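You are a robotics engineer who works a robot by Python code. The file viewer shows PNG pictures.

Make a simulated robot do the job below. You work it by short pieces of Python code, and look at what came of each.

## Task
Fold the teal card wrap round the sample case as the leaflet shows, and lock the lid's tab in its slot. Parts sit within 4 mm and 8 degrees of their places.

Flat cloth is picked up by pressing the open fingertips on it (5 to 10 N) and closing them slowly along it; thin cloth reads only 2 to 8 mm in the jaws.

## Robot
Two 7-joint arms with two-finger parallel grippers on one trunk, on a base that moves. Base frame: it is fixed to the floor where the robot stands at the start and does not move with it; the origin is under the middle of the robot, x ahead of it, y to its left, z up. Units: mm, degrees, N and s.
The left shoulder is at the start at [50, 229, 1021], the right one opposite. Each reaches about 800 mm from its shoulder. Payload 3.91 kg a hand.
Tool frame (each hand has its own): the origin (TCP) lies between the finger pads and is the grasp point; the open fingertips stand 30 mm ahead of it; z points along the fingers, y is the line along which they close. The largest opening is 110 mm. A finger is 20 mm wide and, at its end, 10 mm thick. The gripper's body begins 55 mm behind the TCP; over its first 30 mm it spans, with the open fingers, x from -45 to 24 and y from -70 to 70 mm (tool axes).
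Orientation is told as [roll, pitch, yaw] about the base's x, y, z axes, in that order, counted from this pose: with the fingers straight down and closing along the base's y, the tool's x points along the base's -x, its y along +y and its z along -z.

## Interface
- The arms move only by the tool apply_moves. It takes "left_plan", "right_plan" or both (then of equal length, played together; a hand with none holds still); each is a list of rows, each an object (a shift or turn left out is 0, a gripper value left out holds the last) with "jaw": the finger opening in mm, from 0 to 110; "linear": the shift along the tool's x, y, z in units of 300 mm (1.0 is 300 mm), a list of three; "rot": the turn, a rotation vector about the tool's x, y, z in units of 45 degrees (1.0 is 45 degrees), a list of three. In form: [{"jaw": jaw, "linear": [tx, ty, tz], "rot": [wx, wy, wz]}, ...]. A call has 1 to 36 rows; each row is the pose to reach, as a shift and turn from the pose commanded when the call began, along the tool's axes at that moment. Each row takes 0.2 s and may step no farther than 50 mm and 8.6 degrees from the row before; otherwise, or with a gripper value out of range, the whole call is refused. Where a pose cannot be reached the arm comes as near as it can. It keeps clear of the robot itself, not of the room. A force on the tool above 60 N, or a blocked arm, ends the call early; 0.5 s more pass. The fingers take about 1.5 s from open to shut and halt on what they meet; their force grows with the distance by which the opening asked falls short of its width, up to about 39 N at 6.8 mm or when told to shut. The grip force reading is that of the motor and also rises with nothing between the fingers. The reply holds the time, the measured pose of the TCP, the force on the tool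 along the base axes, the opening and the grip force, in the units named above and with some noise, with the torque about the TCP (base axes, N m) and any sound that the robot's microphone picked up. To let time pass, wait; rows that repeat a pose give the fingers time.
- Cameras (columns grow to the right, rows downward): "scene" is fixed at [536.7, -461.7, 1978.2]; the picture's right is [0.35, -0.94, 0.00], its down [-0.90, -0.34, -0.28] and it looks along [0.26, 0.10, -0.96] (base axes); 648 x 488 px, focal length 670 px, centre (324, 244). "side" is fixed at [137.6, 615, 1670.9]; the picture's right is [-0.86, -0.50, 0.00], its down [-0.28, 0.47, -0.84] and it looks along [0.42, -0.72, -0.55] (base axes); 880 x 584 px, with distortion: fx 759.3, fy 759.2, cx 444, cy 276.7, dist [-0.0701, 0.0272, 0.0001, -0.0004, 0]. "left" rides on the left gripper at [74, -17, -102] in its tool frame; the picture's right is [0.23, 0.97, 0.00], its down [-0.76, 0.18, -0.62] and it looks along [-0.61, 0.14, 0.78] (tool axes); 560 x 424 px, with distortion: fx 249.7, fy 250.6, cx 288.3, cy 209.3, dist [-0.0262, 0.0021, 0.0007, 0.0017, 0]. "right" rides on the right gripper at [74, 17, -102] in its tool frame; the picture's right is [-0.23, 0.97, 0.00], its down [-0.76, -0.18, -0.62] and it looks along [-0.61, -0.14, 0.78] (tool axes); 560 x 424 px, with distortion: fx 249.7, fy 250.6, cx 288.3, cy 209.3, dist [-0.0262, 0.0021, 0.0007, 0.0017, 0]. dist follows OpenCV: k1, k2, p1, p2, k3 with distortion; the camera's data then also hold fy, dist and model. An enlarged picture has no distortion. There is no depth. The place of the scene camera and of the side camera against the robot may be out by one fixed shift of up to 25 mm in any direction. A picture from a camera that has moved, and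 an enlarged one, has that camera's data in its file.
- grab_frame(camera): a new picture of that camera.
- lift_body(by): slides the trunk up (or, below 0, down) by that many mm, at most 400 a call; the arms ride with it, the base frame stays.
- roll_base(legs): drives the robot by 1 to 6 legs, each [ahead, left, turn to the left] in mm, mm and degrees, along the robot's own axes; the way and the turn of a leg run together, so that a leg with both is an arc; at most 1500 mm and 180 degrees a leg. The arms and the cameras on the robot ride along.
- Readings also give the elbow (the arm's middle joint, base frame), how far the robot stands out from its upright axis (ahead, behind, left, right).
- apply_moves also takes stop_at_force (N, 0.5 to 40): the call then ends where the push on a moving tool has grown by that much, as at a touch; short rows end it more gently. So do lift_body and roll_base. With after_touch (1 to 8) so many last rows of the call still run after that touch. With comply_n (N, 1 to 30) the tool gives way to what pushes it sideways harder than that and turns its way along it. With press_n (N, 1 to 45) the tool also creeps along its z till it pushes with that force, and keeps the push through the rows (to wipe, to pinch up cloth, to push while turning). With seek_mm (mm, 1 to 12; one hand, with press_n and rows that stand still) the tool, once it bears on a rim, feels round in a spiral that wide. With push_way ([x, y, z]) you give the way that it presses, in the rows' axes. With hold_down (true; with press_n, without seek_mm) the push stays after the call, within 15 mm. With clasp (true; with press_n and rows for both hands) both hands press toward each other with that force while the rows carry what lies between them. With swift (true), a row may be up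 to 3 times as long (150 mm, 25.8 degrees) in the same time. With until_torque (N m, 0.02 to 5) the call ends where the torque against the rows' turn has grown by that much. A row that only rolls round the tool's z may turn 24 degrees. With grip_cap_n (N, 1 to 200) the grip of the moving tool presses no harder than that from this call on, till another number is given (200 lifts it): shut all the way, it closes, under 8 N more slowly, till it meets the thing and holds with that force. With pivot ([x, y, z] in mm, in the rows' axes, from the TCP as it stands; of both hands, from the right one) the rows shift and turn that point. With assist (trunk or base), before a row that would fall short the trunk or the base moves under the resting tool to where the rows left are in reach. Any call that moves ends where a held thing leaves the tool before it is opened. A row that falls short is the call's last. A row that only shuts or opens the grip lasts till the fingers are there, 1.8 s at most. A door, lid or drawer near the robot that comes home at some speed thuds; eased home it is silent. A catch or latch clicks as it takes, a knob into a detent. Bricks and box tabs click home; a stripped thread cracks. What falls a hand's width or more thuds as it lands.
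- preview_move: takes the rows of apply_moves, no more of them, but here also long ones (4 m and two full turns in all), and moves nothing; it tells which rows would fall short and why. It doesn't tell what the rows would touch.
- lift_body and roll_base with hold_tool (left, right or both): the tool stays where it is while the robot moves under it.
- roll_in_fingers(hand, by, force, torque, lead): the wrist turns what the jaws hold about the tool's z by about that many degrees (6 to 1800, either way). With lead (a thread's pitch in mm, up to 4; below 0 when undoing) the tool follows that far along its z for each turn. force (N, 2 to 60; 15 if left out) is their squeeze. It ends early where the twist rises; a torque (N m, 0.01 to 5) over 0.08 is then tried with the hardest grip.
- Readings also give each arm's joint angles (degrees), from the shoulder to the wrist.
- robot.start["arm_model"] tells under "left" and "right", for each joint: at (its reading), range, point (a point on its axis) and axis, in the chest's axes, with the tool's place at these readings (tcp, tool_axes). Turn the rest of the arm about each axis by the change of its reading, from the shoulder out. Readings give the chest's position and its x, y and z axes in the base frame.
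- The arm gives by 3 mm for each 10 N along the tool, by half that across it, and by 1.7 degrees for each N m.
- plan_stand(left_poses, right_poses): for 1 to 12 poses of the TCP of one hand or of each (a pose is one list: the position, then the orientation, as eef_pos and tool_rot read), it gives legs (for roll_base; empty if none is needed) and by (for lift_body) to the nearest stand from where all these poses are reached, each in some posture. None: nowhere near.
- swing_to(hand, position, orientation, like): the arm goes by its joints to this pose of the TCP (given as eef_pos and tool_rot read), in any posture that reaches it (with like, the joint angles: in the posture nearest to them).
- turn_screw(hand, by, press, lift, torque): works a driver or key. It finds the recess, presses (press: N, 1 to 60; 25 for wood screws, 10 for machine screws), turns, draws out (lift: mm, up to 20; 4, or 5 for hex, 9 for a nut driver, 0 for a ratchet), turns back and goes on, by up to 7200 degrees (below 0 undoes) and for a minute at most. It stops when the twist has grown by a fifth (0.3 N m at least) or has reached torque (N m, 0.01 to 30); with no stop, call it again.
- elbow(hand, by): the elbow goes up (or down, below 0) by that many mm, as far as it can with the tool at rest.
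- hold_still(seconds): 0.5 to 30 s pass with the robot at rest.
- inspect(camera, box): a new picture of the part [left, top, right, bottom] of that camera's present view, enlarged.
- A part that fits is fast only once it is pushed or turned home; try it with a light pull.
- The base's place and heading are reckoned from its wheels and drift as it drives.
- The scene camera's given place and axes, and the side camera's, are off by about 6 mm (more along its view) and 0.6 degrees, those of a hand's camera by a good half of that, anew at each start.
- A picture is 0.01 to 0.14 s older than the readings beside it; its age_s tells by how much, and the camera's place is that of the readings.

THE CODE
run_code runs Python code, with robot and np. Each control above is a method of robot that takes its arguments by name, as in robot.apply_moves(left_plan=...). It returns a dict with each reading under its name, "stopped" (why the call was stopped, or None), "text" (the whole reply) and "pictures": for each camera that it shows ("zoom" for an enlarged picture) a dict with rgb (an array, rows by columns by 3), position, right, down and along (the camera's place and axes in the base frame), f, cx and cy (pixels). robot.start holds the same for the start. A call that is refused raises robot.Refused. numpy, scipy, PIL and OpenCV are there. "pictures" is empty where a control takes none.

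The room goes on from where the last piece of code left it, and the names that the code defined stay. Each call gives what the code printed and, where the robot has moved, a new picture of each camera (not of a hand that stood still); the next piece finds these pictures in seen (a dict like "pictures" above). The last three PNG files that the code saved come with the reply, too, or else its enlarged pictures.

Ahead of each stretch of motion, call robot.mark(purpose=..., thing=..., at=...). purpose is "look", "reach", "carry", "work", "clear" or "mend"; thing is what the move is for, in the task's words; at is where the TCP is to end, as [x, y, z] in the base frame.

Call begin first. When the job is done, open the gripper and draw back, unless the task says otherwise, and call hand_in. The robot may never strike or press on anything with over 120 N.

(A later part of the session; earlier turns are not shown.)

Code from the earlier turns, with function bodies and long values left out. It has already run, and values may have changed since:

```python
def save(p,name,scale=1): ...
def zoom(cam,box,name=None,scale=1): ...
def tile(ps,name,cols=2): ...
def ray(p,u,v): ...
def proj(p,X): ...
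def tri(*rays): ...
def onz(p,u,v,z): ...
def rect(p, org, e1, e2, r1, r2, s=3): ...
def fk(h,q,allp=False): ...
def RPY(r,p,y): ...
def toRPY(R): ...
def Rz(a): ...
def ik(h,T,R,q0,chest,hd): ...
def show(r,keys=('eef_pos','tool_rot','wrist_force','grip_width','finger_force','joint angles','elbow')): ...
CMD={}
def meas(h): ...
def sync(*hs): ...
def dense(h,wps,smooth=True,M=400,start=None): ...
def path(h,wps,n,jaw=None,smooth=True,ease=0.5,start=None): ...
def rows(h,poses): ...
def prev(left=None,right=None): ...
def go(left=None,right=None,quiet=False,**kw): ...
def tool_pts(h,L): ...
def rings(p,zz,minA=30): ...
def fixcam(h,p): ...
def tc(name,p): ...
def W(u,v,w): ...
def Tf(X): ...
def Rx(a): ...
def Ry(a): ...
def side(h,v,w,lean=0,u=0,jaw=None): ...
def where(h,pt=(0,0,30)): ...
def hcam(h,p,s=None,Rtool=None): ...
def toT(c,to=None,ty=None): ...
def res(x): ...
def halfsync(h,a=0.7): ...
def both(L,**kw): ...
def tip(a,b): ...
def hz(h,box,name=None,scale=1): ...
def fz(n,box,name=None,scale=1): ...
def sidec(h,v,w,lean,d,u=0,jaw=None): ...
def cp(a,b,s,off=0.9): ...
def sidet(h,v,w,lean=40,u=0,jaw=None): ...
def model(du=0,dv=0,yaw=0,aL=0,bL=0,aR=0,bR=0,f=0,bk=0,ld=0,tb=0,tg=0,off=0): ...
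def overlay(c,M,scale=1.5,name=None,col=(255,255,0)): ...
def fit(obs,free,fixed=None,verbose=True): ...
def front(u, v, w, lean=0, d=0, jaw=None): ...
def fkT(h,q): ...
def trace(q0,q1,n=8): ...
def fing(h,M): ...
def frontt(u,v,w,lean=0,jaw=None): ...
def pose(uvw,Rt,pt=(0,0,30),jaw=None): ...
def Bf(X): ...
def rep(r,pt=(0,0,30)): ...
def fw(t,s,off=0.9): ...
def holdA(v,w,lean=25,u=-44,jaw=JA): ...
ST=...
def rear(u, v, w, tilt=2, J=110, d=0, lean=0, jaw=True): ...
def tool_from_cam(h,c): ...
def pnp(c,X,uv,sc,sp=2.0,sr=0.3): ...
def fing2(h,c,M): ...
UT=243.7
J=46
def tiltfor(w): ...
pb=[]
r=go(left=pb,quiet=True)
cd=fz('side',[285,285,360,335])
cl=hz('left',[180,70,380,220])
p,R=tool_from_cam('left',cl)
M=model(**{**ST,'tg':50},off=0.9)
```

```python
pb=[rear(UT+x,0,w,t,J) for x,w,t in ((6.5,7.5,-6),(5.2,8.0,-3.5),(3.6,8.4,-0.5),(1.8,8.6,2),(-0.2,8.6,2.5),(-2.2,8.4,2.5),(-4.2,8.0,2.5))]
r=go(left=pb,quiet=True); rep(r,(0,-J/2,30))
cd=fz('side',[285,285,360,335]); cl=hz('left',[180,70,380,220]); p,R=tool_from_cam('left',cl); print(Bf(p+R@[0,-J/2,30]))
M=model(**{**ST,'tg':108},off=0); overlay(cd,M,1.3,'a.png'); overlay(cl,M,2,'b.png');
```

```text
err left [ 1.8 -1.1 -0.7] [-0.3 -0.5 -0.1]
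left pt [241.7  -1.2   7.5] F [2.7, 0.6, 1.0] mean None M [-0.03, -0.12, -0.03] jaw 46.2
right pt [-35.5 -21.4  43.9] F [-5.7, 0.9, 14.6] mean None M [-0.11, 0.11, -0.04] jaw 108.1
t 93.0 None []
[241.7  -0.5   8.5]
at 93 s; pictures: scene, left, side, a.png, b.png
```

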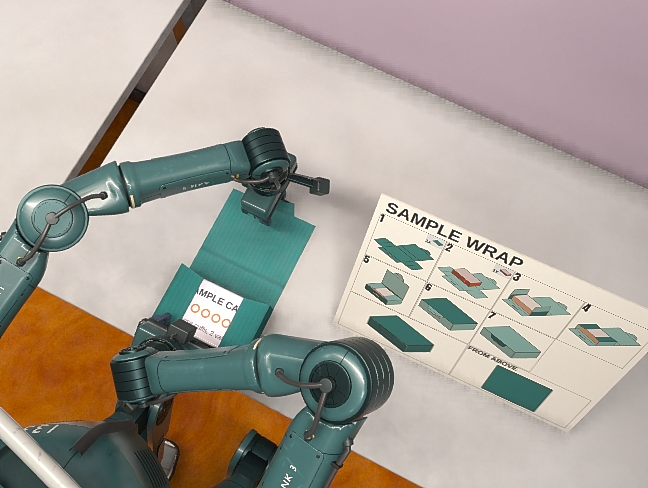

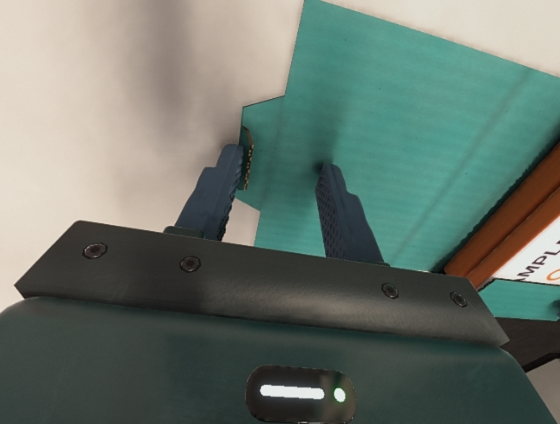

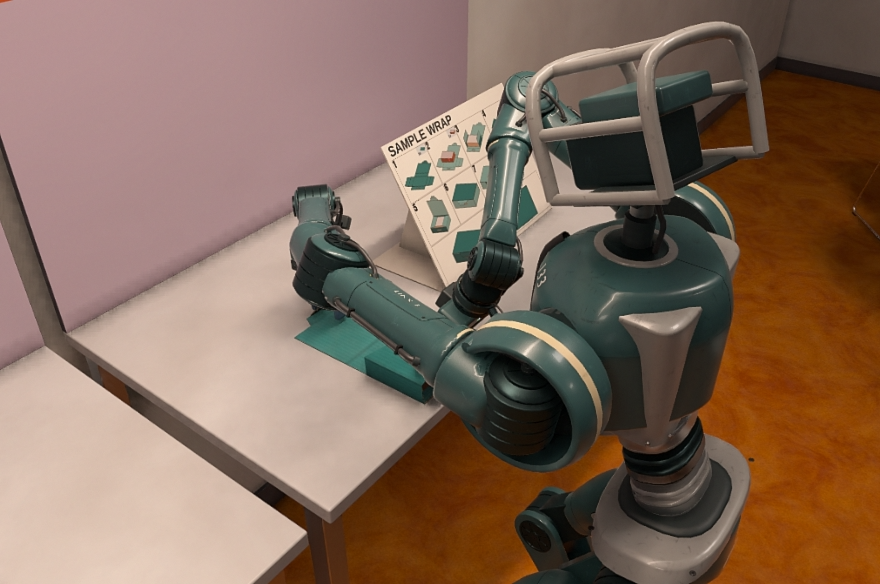

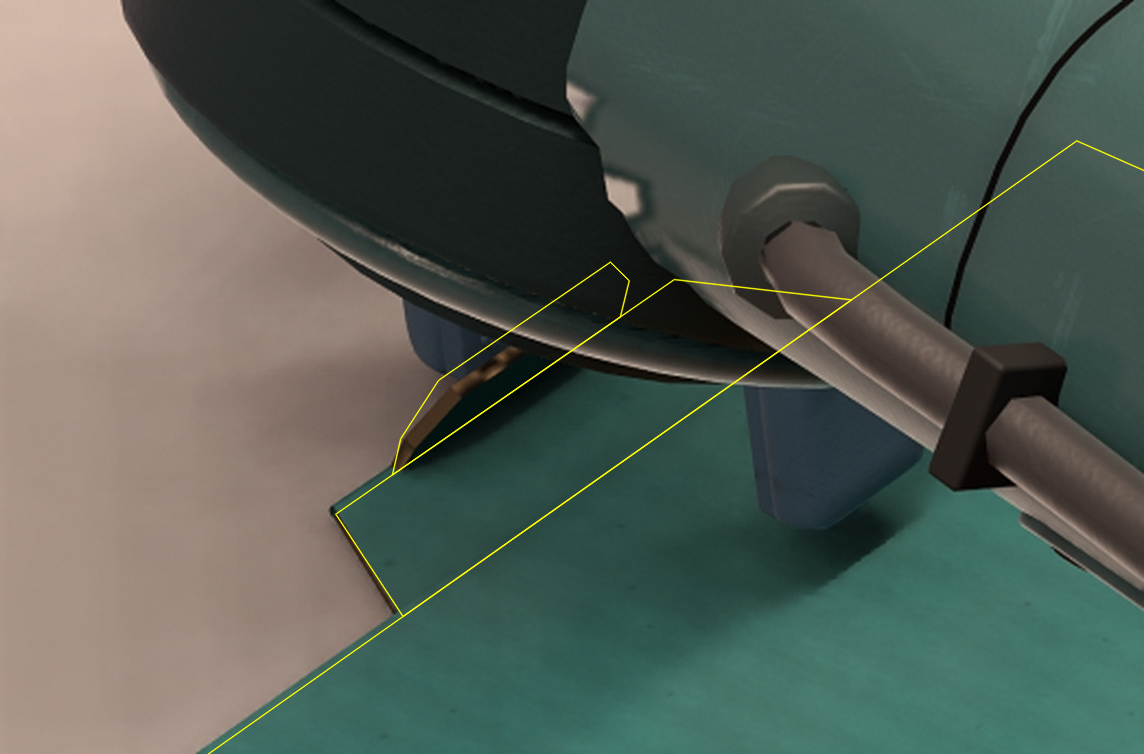

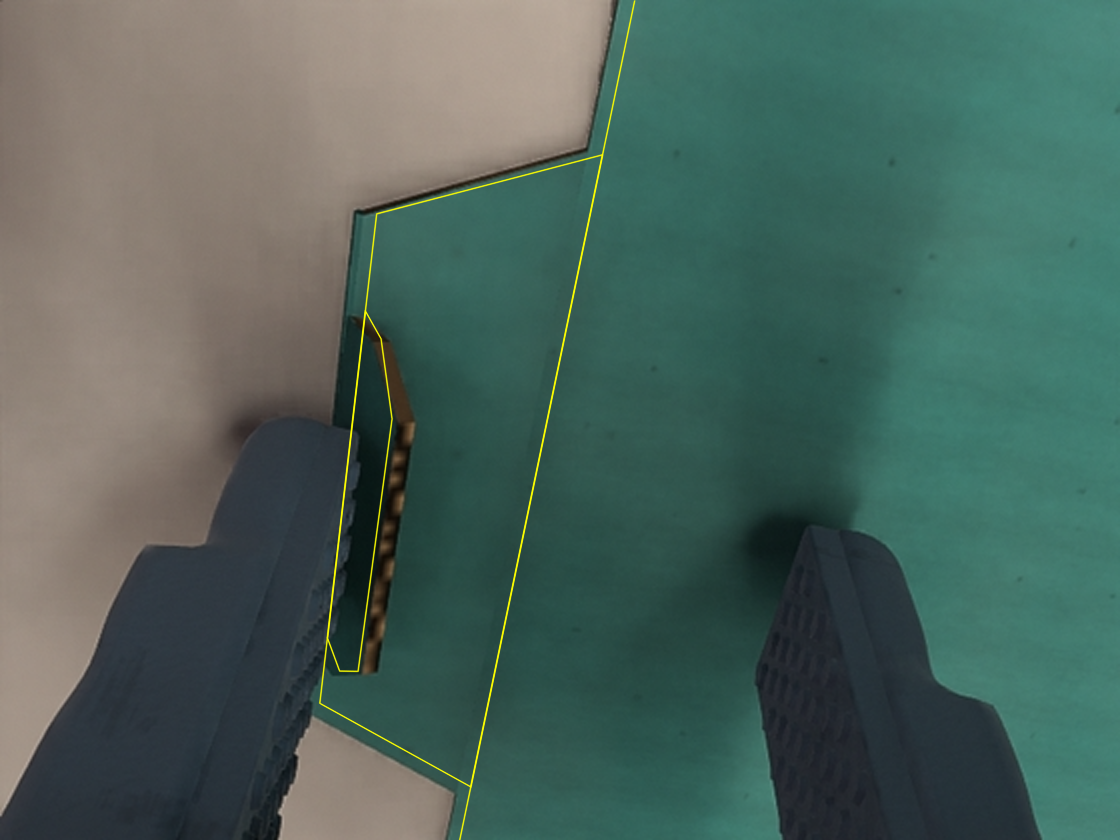

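```python
S3=fit([(cd,1.3,'tab',1,(333,512)),(cd,1.3,'tab',0,(400,614)),(cd,1.3,'tongue',2,(458,390))],dict(du=-31,dv=-1,tg=120),{**ST,'tb':0})
r=go(left=[rear(UT+x,0,w,2.5,J) for x,w in ((-5.4,7.2),(-6.4,6.0))],quiet=True); rep(r,(0,-J/2,30))
cd1=fz('side',[285,285,360,335]); cl1=hz('left',[200,90,320,180]); M=model(**{**ST,'tg':142,'tb':0,'du':S3['du'],'dv':S3['dv']}); tile([overlay(cd1,M,1),overlay(cl1,M,1.38)],'c.png')
r=go(left=[rear(UT+x,0,w,2.5,J) for x,w in ((-4,8.5),(0,10),(4,11))],quiet=True); rep(r,(0,-J/2,30))
cd=fz('side',[285,285,360,335]); cl=hz('left',[200,90,320,210]); p,R=tool_from_cam('left',cl); print(Bf(p+R@[0,-J/2,30]))
M=model(**{**ST,'tg':90,'tb':0,'du':S3['du'],'dv':S3['dv']}); overlay(cd,M,1.3,'a.png'); overlay(cl,M,2,'b.png');
```

```text
{'du': -30.2, 'dv': -1.6, 'tg': 120.9} res [ 0.2 -0.1  0.2 -0.3 -0.4  0.4]
  err left [ 1.4 -0.7  1.2] [-0.3 -0.5 -0.1]
left pt [239.   -0.8   7.4] F [2.4, -0.6, 1.0] mean None M [-0.03, -0.09, -0.03] jaw 45.6
right pt [-35.5 -21.4  43.9] F [-4.9, 1.1, 13.4] mean None M [-0.11, 0.14, -0.02] jaw 108.1
t 93.7 None []
  err left [ 3.3  0.3 -1.2] [-0.1 -0.2 -0.1]
left pt [251.1   0.5   9.8] F [-0.4, 0.3, -0.7] mean None M [-0.02, 0.02, 0.02] jaw 45.8
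right pt [-35.3 -21.3  43.9] F [-4.3, 0.5, 13.8] mean None M [-0.11, 0.13, 0.04] jaw 108.1
t 95.1 None []
[249.9  -0.3  10.4]
at 95 s; pictures: scene, left, side, c.png, a.png, b.png
```

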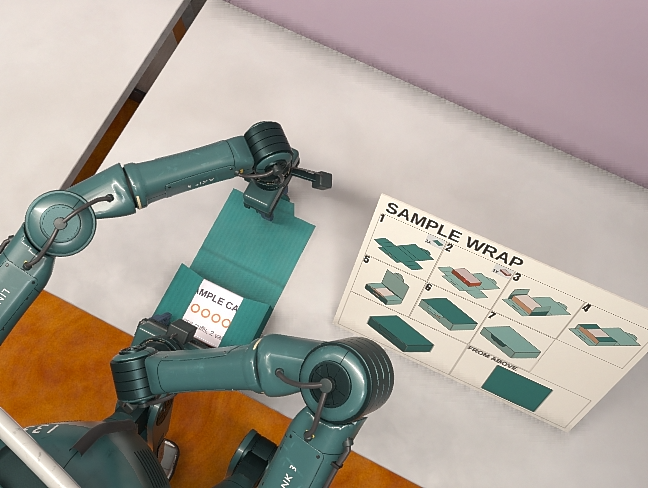

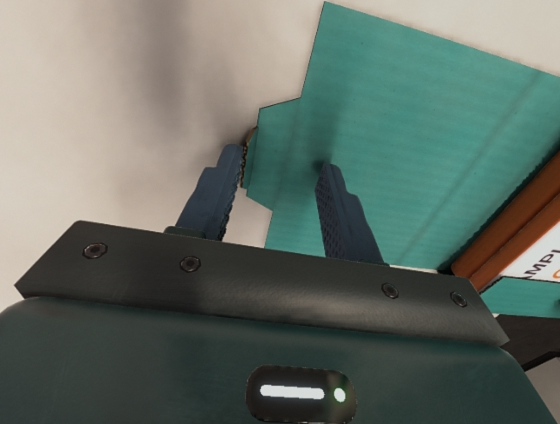

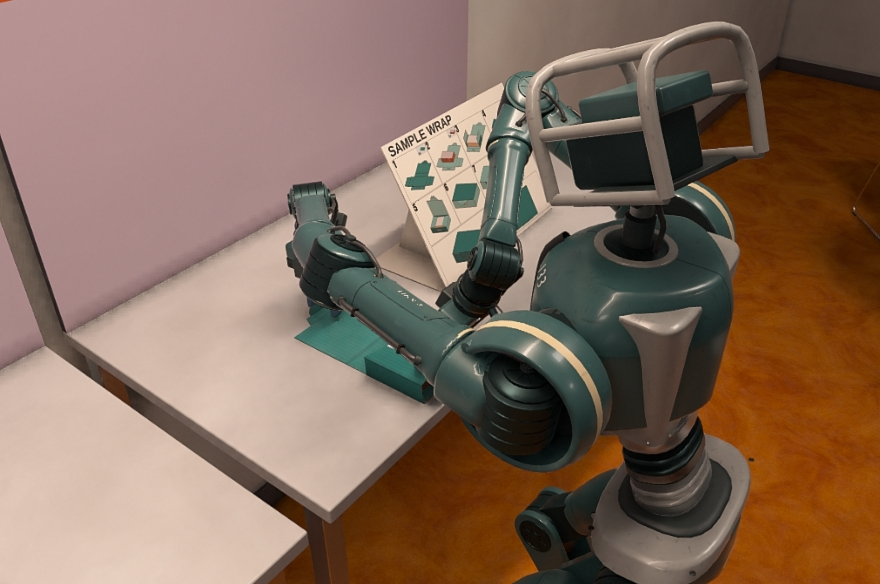

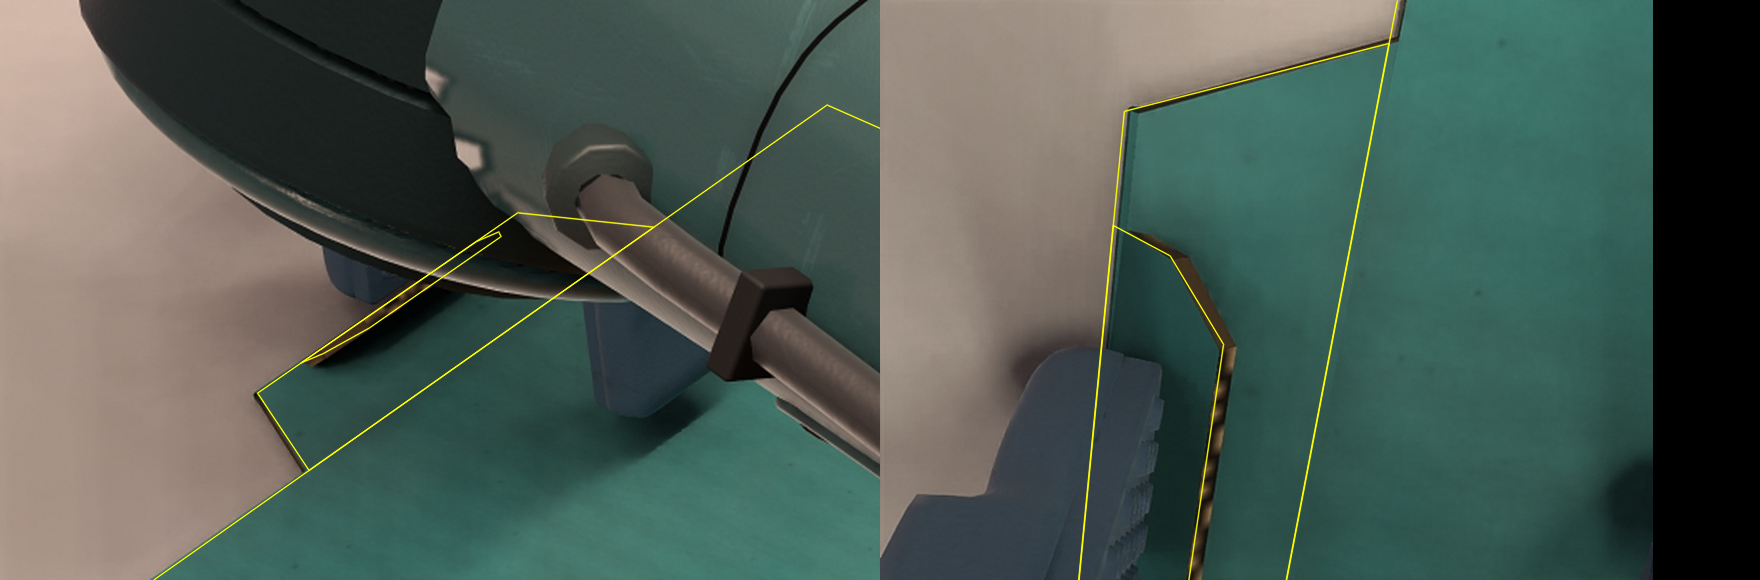

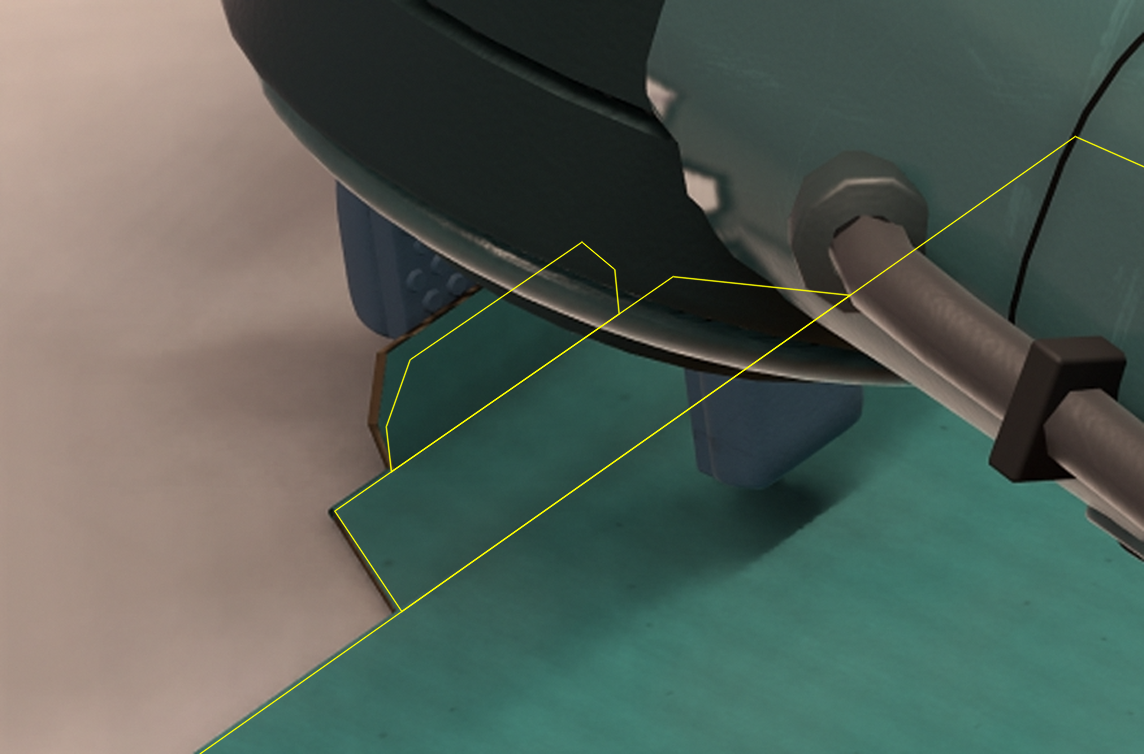

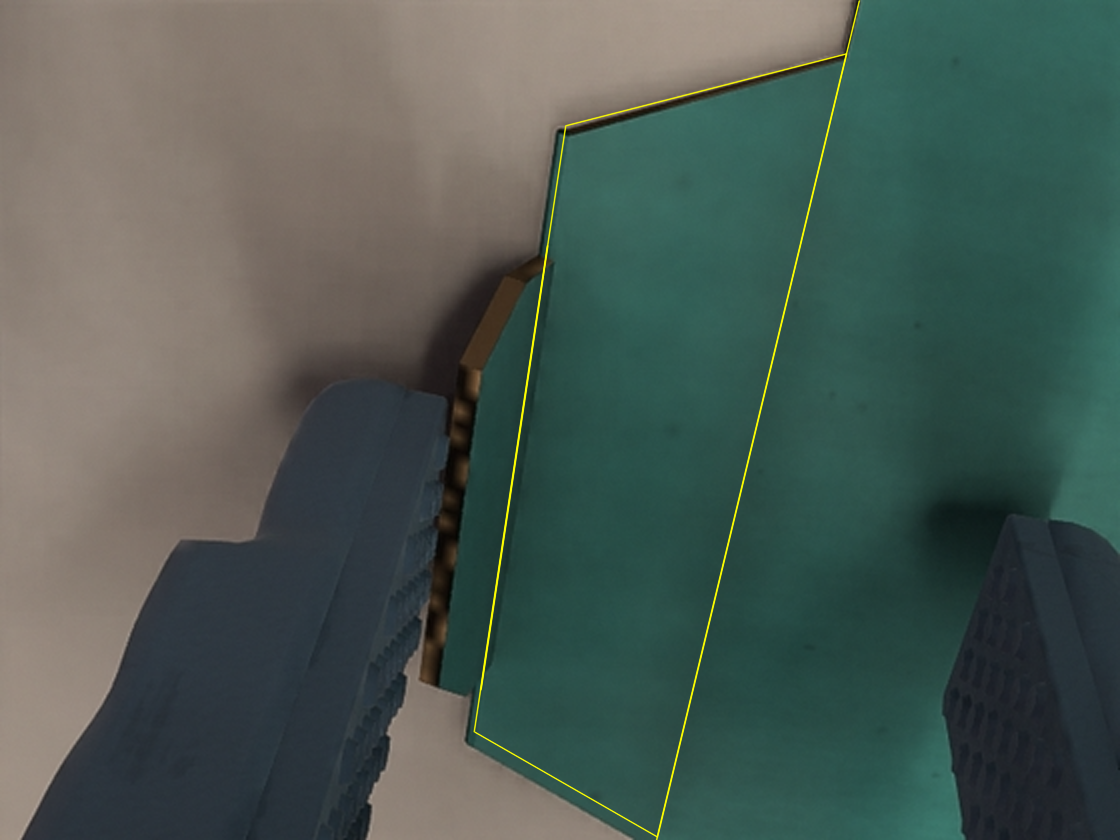

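```python
ST.update(du=-30.4,dv=-1.3,tb=0)
r=go(left=[rear(UT+x,0,w,2.5,J) for x,w in ((1,9.8),(-2,9.3),(-4.8,8.2),(-7,6.5),(-8.4,4.6),(-9,3.0),(-9.2,1.8))],quiet=True); rep(r,(0,-J/2,30))
cd=fz('side',[295,295,345,328]); cl=hz('left',[200,90,320,210]); p,R=tool_from_cam('left',cl); print(Bf(p+R@[0,-J/2,30]))
M=model(**{**ST,'tg':168}); overlay(cd,M,1.3,'a.png'); overlay(cl,M,2,'b.png');
```

```text
err left [ 3.1 -1.9  1.1] [-0.1 -0.3 -0.1]
left pt [237.9  -1.7   3. ] F [-0.5, -0.7, 2.0] mean None M [0.01, -0.03, 0.0] jaw 45.7
right pt [-35.9 -21.   43.9] F [-4.5, 0.8, 14.2] mean None M [-0.15, 0.1, -0.01] jaw 108.1
t 96.9 None []
[236.4  -0.6   2.8]
at 97 s; pictures: scene, left, side, a.png, b.png
```

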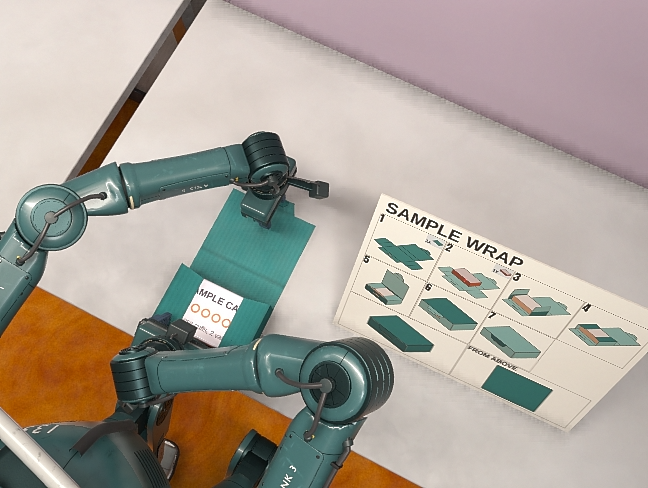

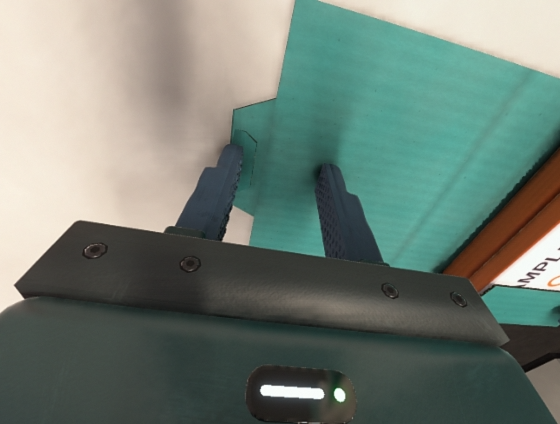

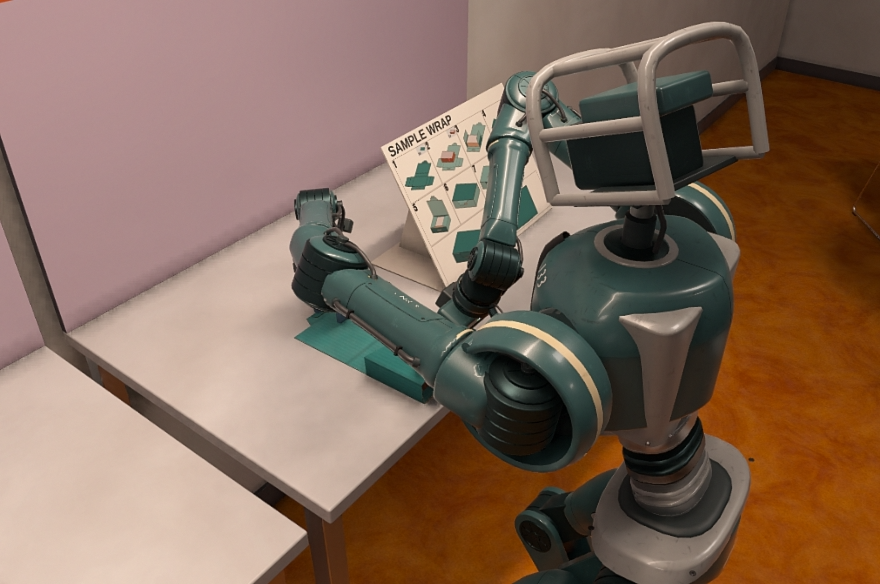

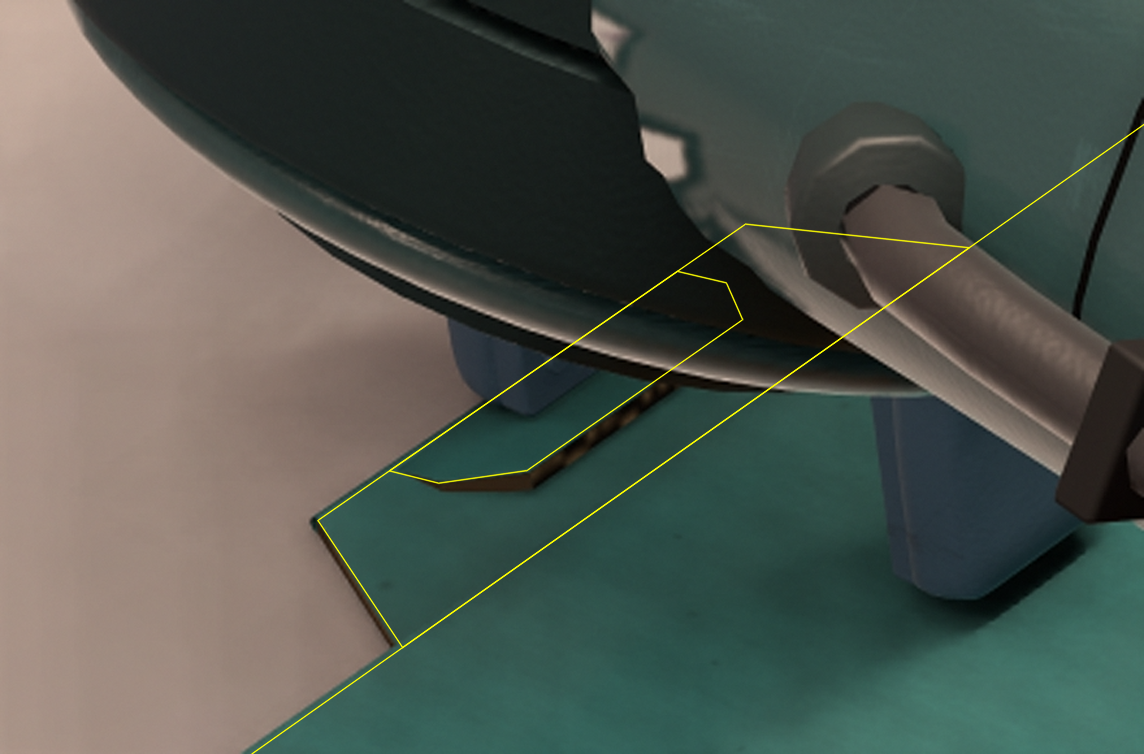

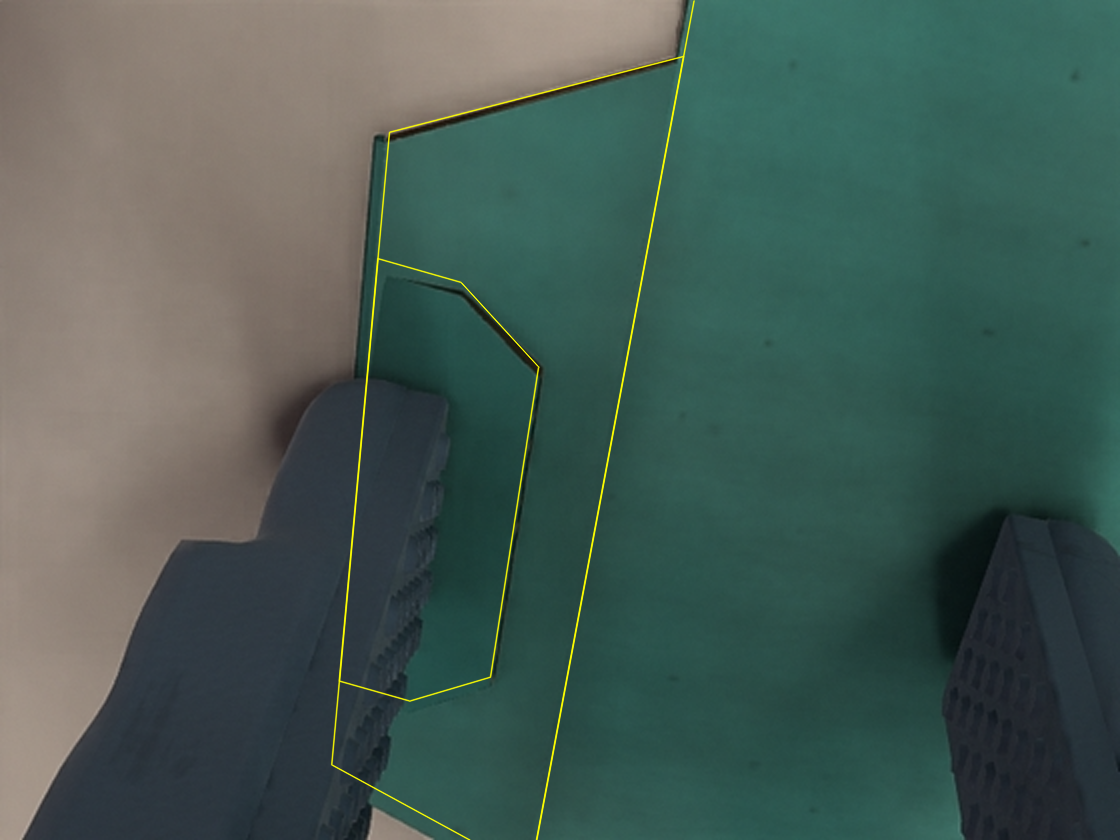

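```python
r=go(left=[rear(UT-9.2,0,w,2.5,J) for w in (1.2,1.0,1.0,1.0,1.0)],quiet=True); rep(r,(0,-J/2,30))
robot.mark(purpose='clear',thing="tongue of the lid's tab",at=[float(x) for x in rear(243,12,22,2.5,J)[0]])
r=go(left=[rear(UT+x,v,w,2.5,J) for x,v,w in ((-8,0,4.5),(-5,0,9),(-1,1,15),(-1,12,22))],quiet=True); rep(r,(0,-J/2,30))
cd=fz('side',[295,295,345,328]); cl=hz('left',[200,70,320,190]); cs=fz('scene',[265,185,325,230])
M=model(**{**ST,'tg':88}); overlay(cd,M,1.0,'a.png'); overlay(cl,M,2,'b.png'); overlay(cs,M,1.3,'c.png');
```

```text
err left [ 3.1 -1.9  1.5] [-0.2 -0.4 -0.1]
left pt [238.   -1.8   2.6] F [-0.7, -1.1, 5.0] mean [-1.15, -0.05, 4.74] M [-0.03, -0.06, 0.0] jaw 45.4
right pt [-35.8 -21.   43.9] F [-4.2, 0.8, 13.5] mean [-4.13, 0.6, 13.4] M [-0.14, 0.09, 0.01] jaw 108.1
t 98.2 None []
  err left [ 2.6 -1.5 -1.1] [-0.2 -0.2 -0. ]
left pt [245.5  10.7  20.9] F [0.5, 0.0, -0.9] mean None M [-0.02, 0.01, -0.03] jaw 45.8
right pt [-35.2 -20.4  43.6] F [-4.3, 1.2, 13.7] mean None M [-0.19, 0.1, -0.02] jaw 108.1
t 99.4 None []
at 99 s; pictures: scene, left, side, a.png, b.png, c.png
```

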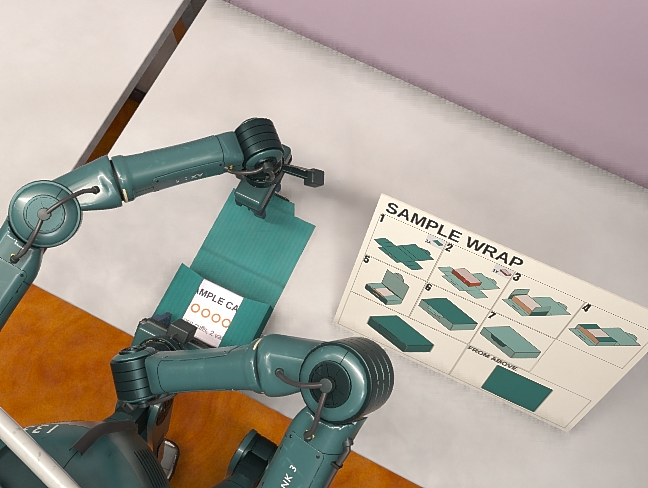

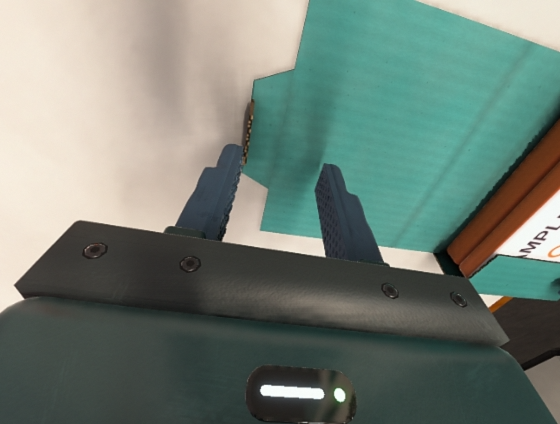

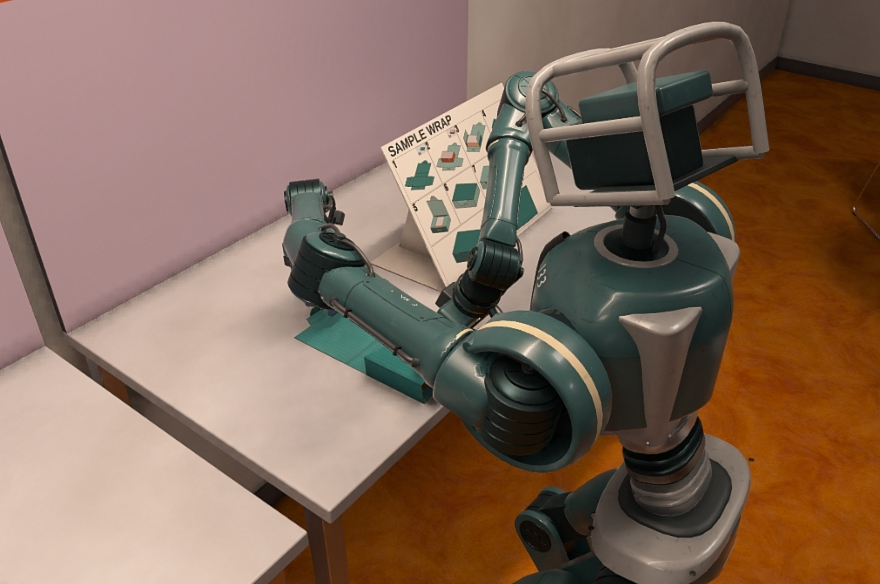

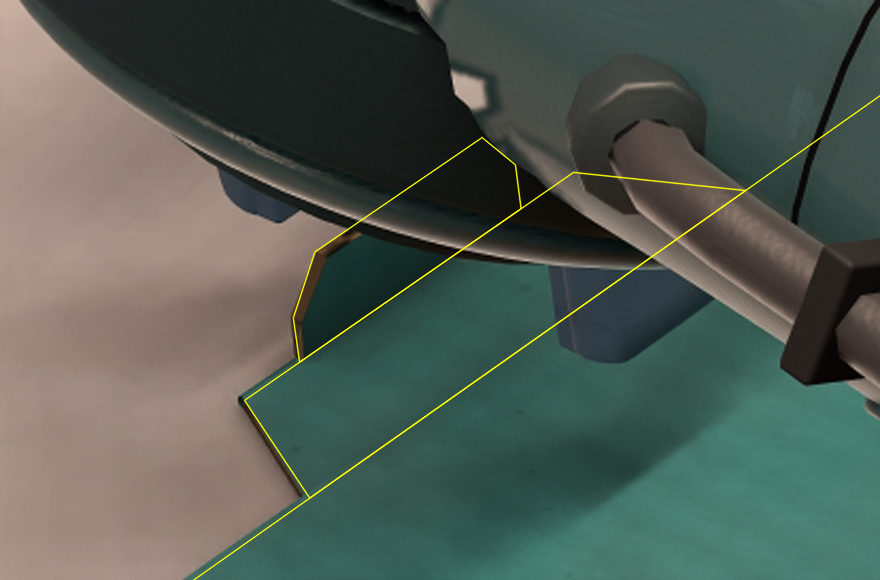

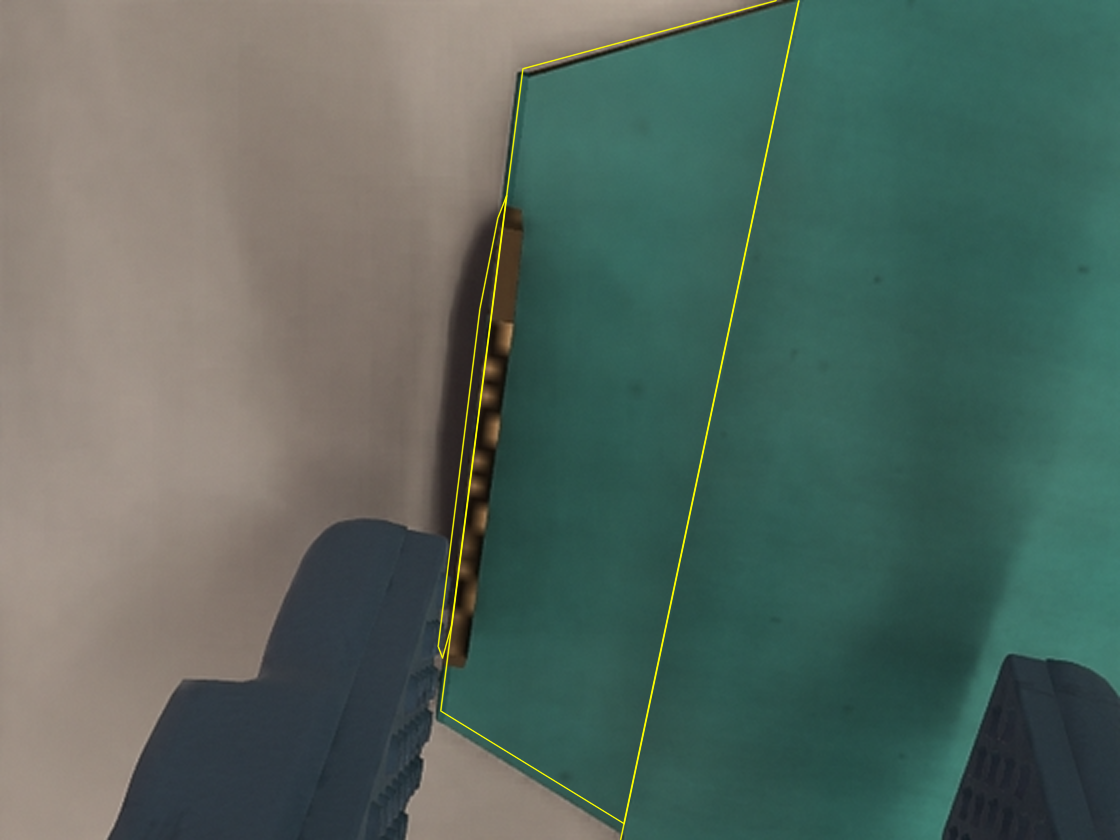

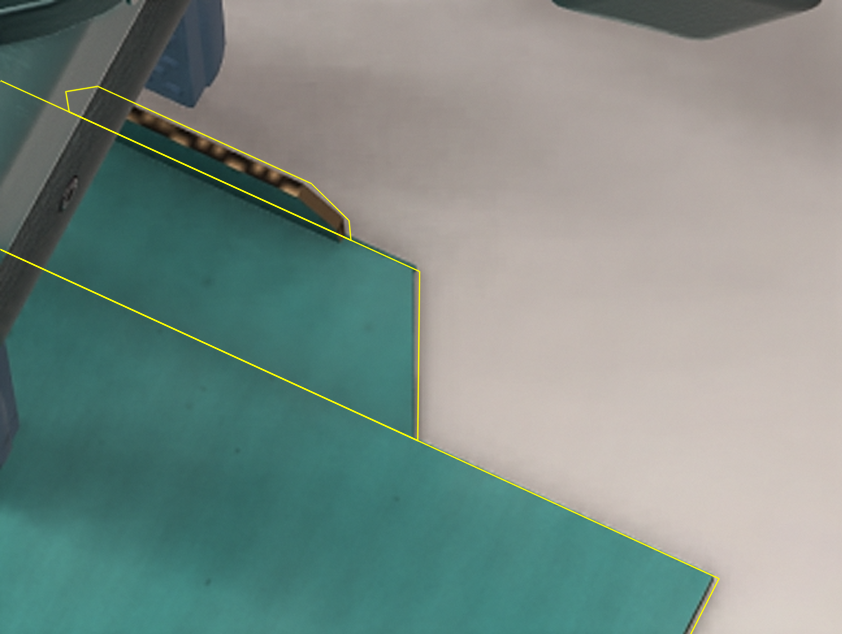

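```python
ST.update(tg=92,dv=-1.0,du=-30.6)
CMD['left']=rear(244.4,11.3,21.4,2.5,J)[:2]
pl_=path('left',[rear(232,48,14,2.8,J)[:2],rear(226.5,54,3,3,J)[:2]],5,jaw=J)+[rear(u,54,w,3,J) for u,w in ((225.3,0),(224.6,-2),(222.4,-2),(220.2,-2))]
robot.mark(purpose='reach',thing='lid of the card wrap',at=[float(x) for x in pl_[-1][0]])
r=go(left=pl_,quiet=True); rep(r,(0,-J/2,30))
cd=fz('side',[280,300,345,343]); cl=hz('left',[180,70,380,220]); p,R=tool_from_cam('left',cl); print(Bf(p+R@[0,-J/2,30]))
M=model(**ST,off=0.9); overlay(cd,M,1.2,'a.png'); overlay(cl,M,1.6,'b.png');
```

```text
err left [ 4.  -0.6  1.7] [-0.3 -0.5 -0. ]
left pt [224.5  53.6  -0.1] F [5.9, -1.3, 3.0] mean None M [-0.02, -0.31, -0.04] jaw 46.5
right pt [-34.9 -20.6  43.6] F [-4.8, 1.4, 14.3] mean None M [-0.12, 0.14, 0.04] jaw 108.1
t 101.4 None []
[223.5  53.5   0.4]
at 101 s; pictures: scene, left, side, a.png, b.png
```

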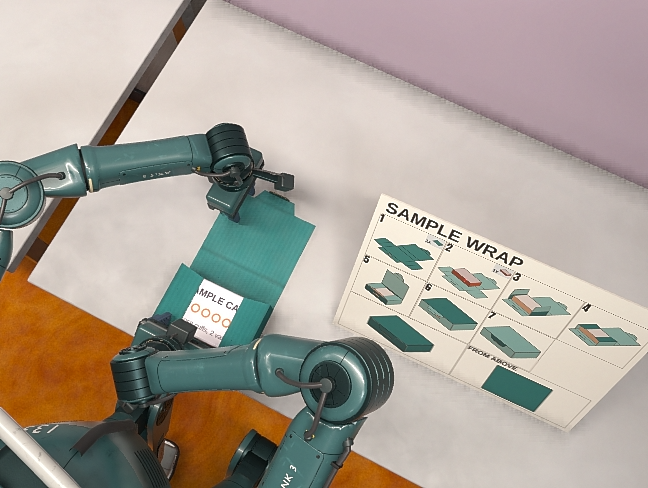

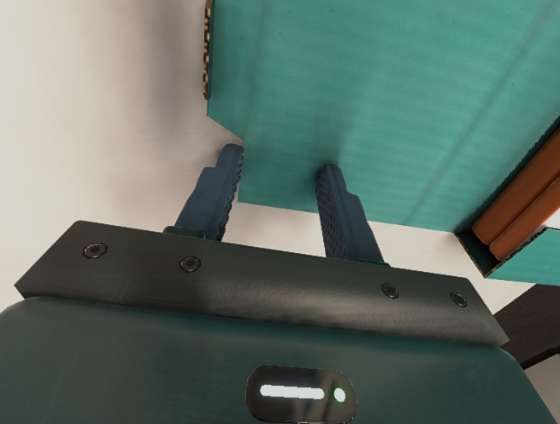

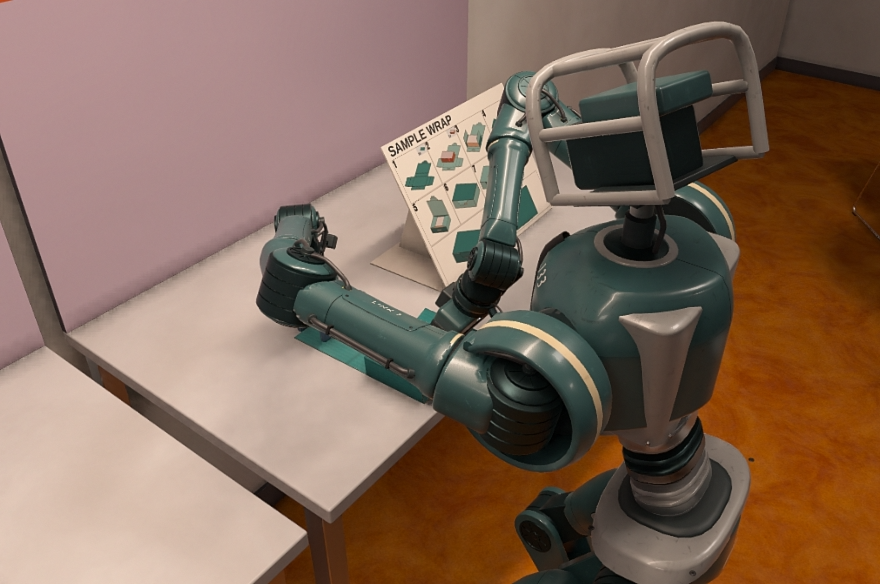

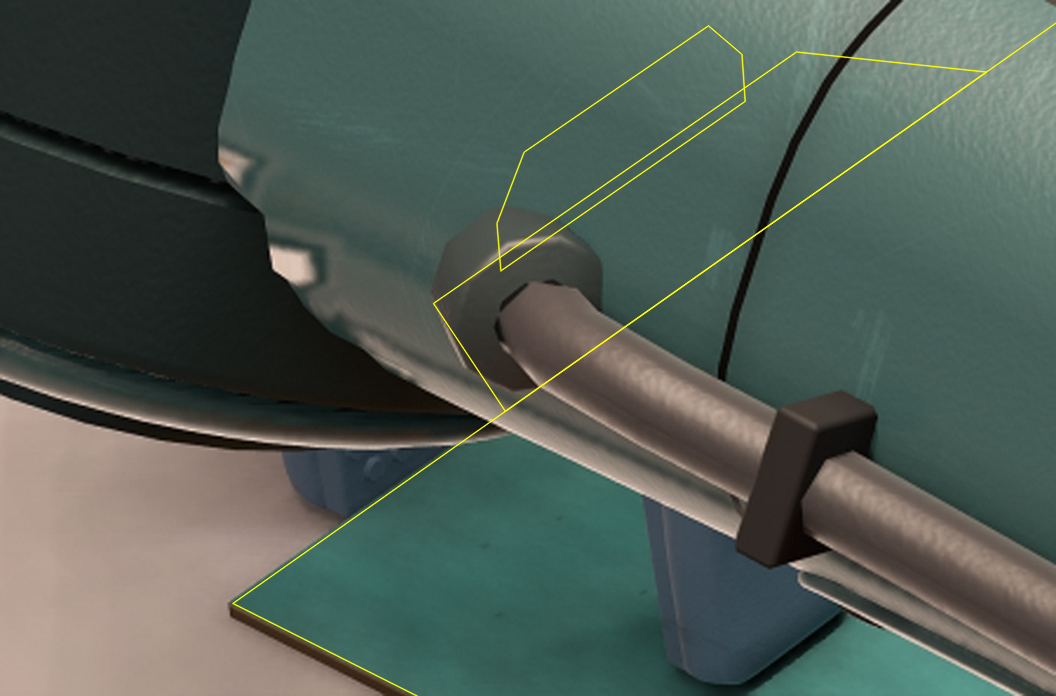

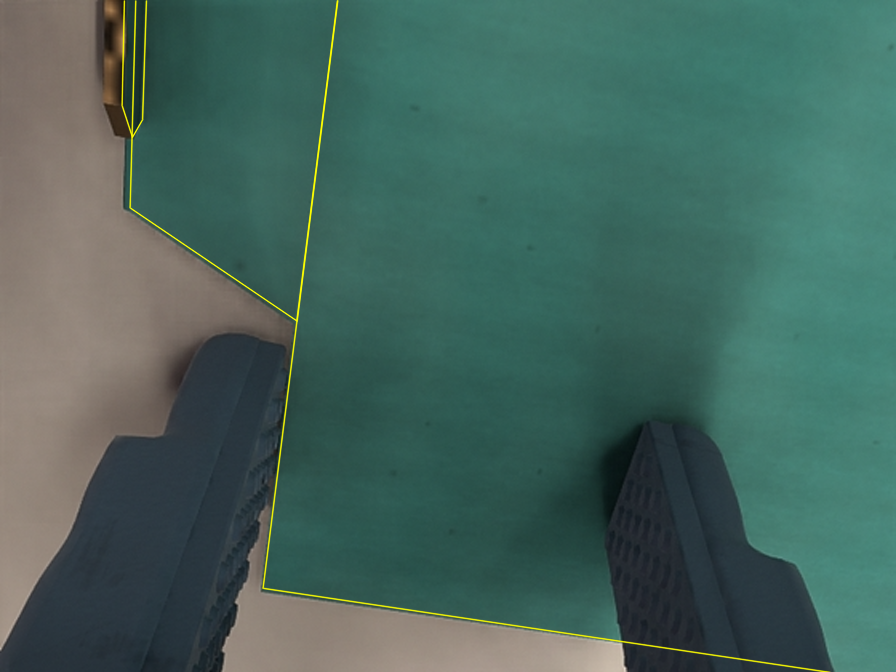

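```python
pl_=[rear(102+Rr*np.cos(np.radians(t)),54,-0.4+Rr*np.sin(np.radians(t)),tl,J) for t,Rr,tl in ((0.8,118,3),(3,117.8,3),(6.5,117.6,3.5),(11,117.5,4.5),(16,117.5,6),(21,117.5,7.5),(26,117.5,9.5),(31,117.5,11.5),(36,117.5,14),(41,117.5,16.5),(46,117.3,19),(51,116.5,21.5),(55,115,23))]
rr=prev(left=pl_)
if 'every row' in rr['text']:
    robot.mark(purpose='work',thing='back wall and lid of the card wrap',at=[float(x) for x in pl_[-1][0]])
    r=go(left=pl_,quiet=True); rep(r,(0,-J/2,30))
    cd=fz('side',[270,200,450,400]); cl=hz('left',[180,70,380,220]); p,R=tool_from_cam('left',cl); print(Bf(p+R@[0,-J/2,30]))
    M=model(**ST,ld=55.5); overlay(cd,M,1.2,'a.png'); overlay(cl,M,1.8,'b.png');
```

```text
preview: every row is in reach
  err left [-0.4  0.2 -0.4] [-0.1 -0.1  0.1]
left pt [167.6  54.2  93.5] F [-0.2, 1.1, -0.1] mean None M [0.03, -0.01, 0.03] jaw 45.7
right pt [-34.9 -20.6  43.6] F [-4.6, 0.7, 13.4] mean None M [-0.09, 0.11, 0.09] jaw 108.1
t 104.7 None []
[167.8  54.1  94.4]
at 105 s; pictures: scene, left, side, a.png, b.png
```

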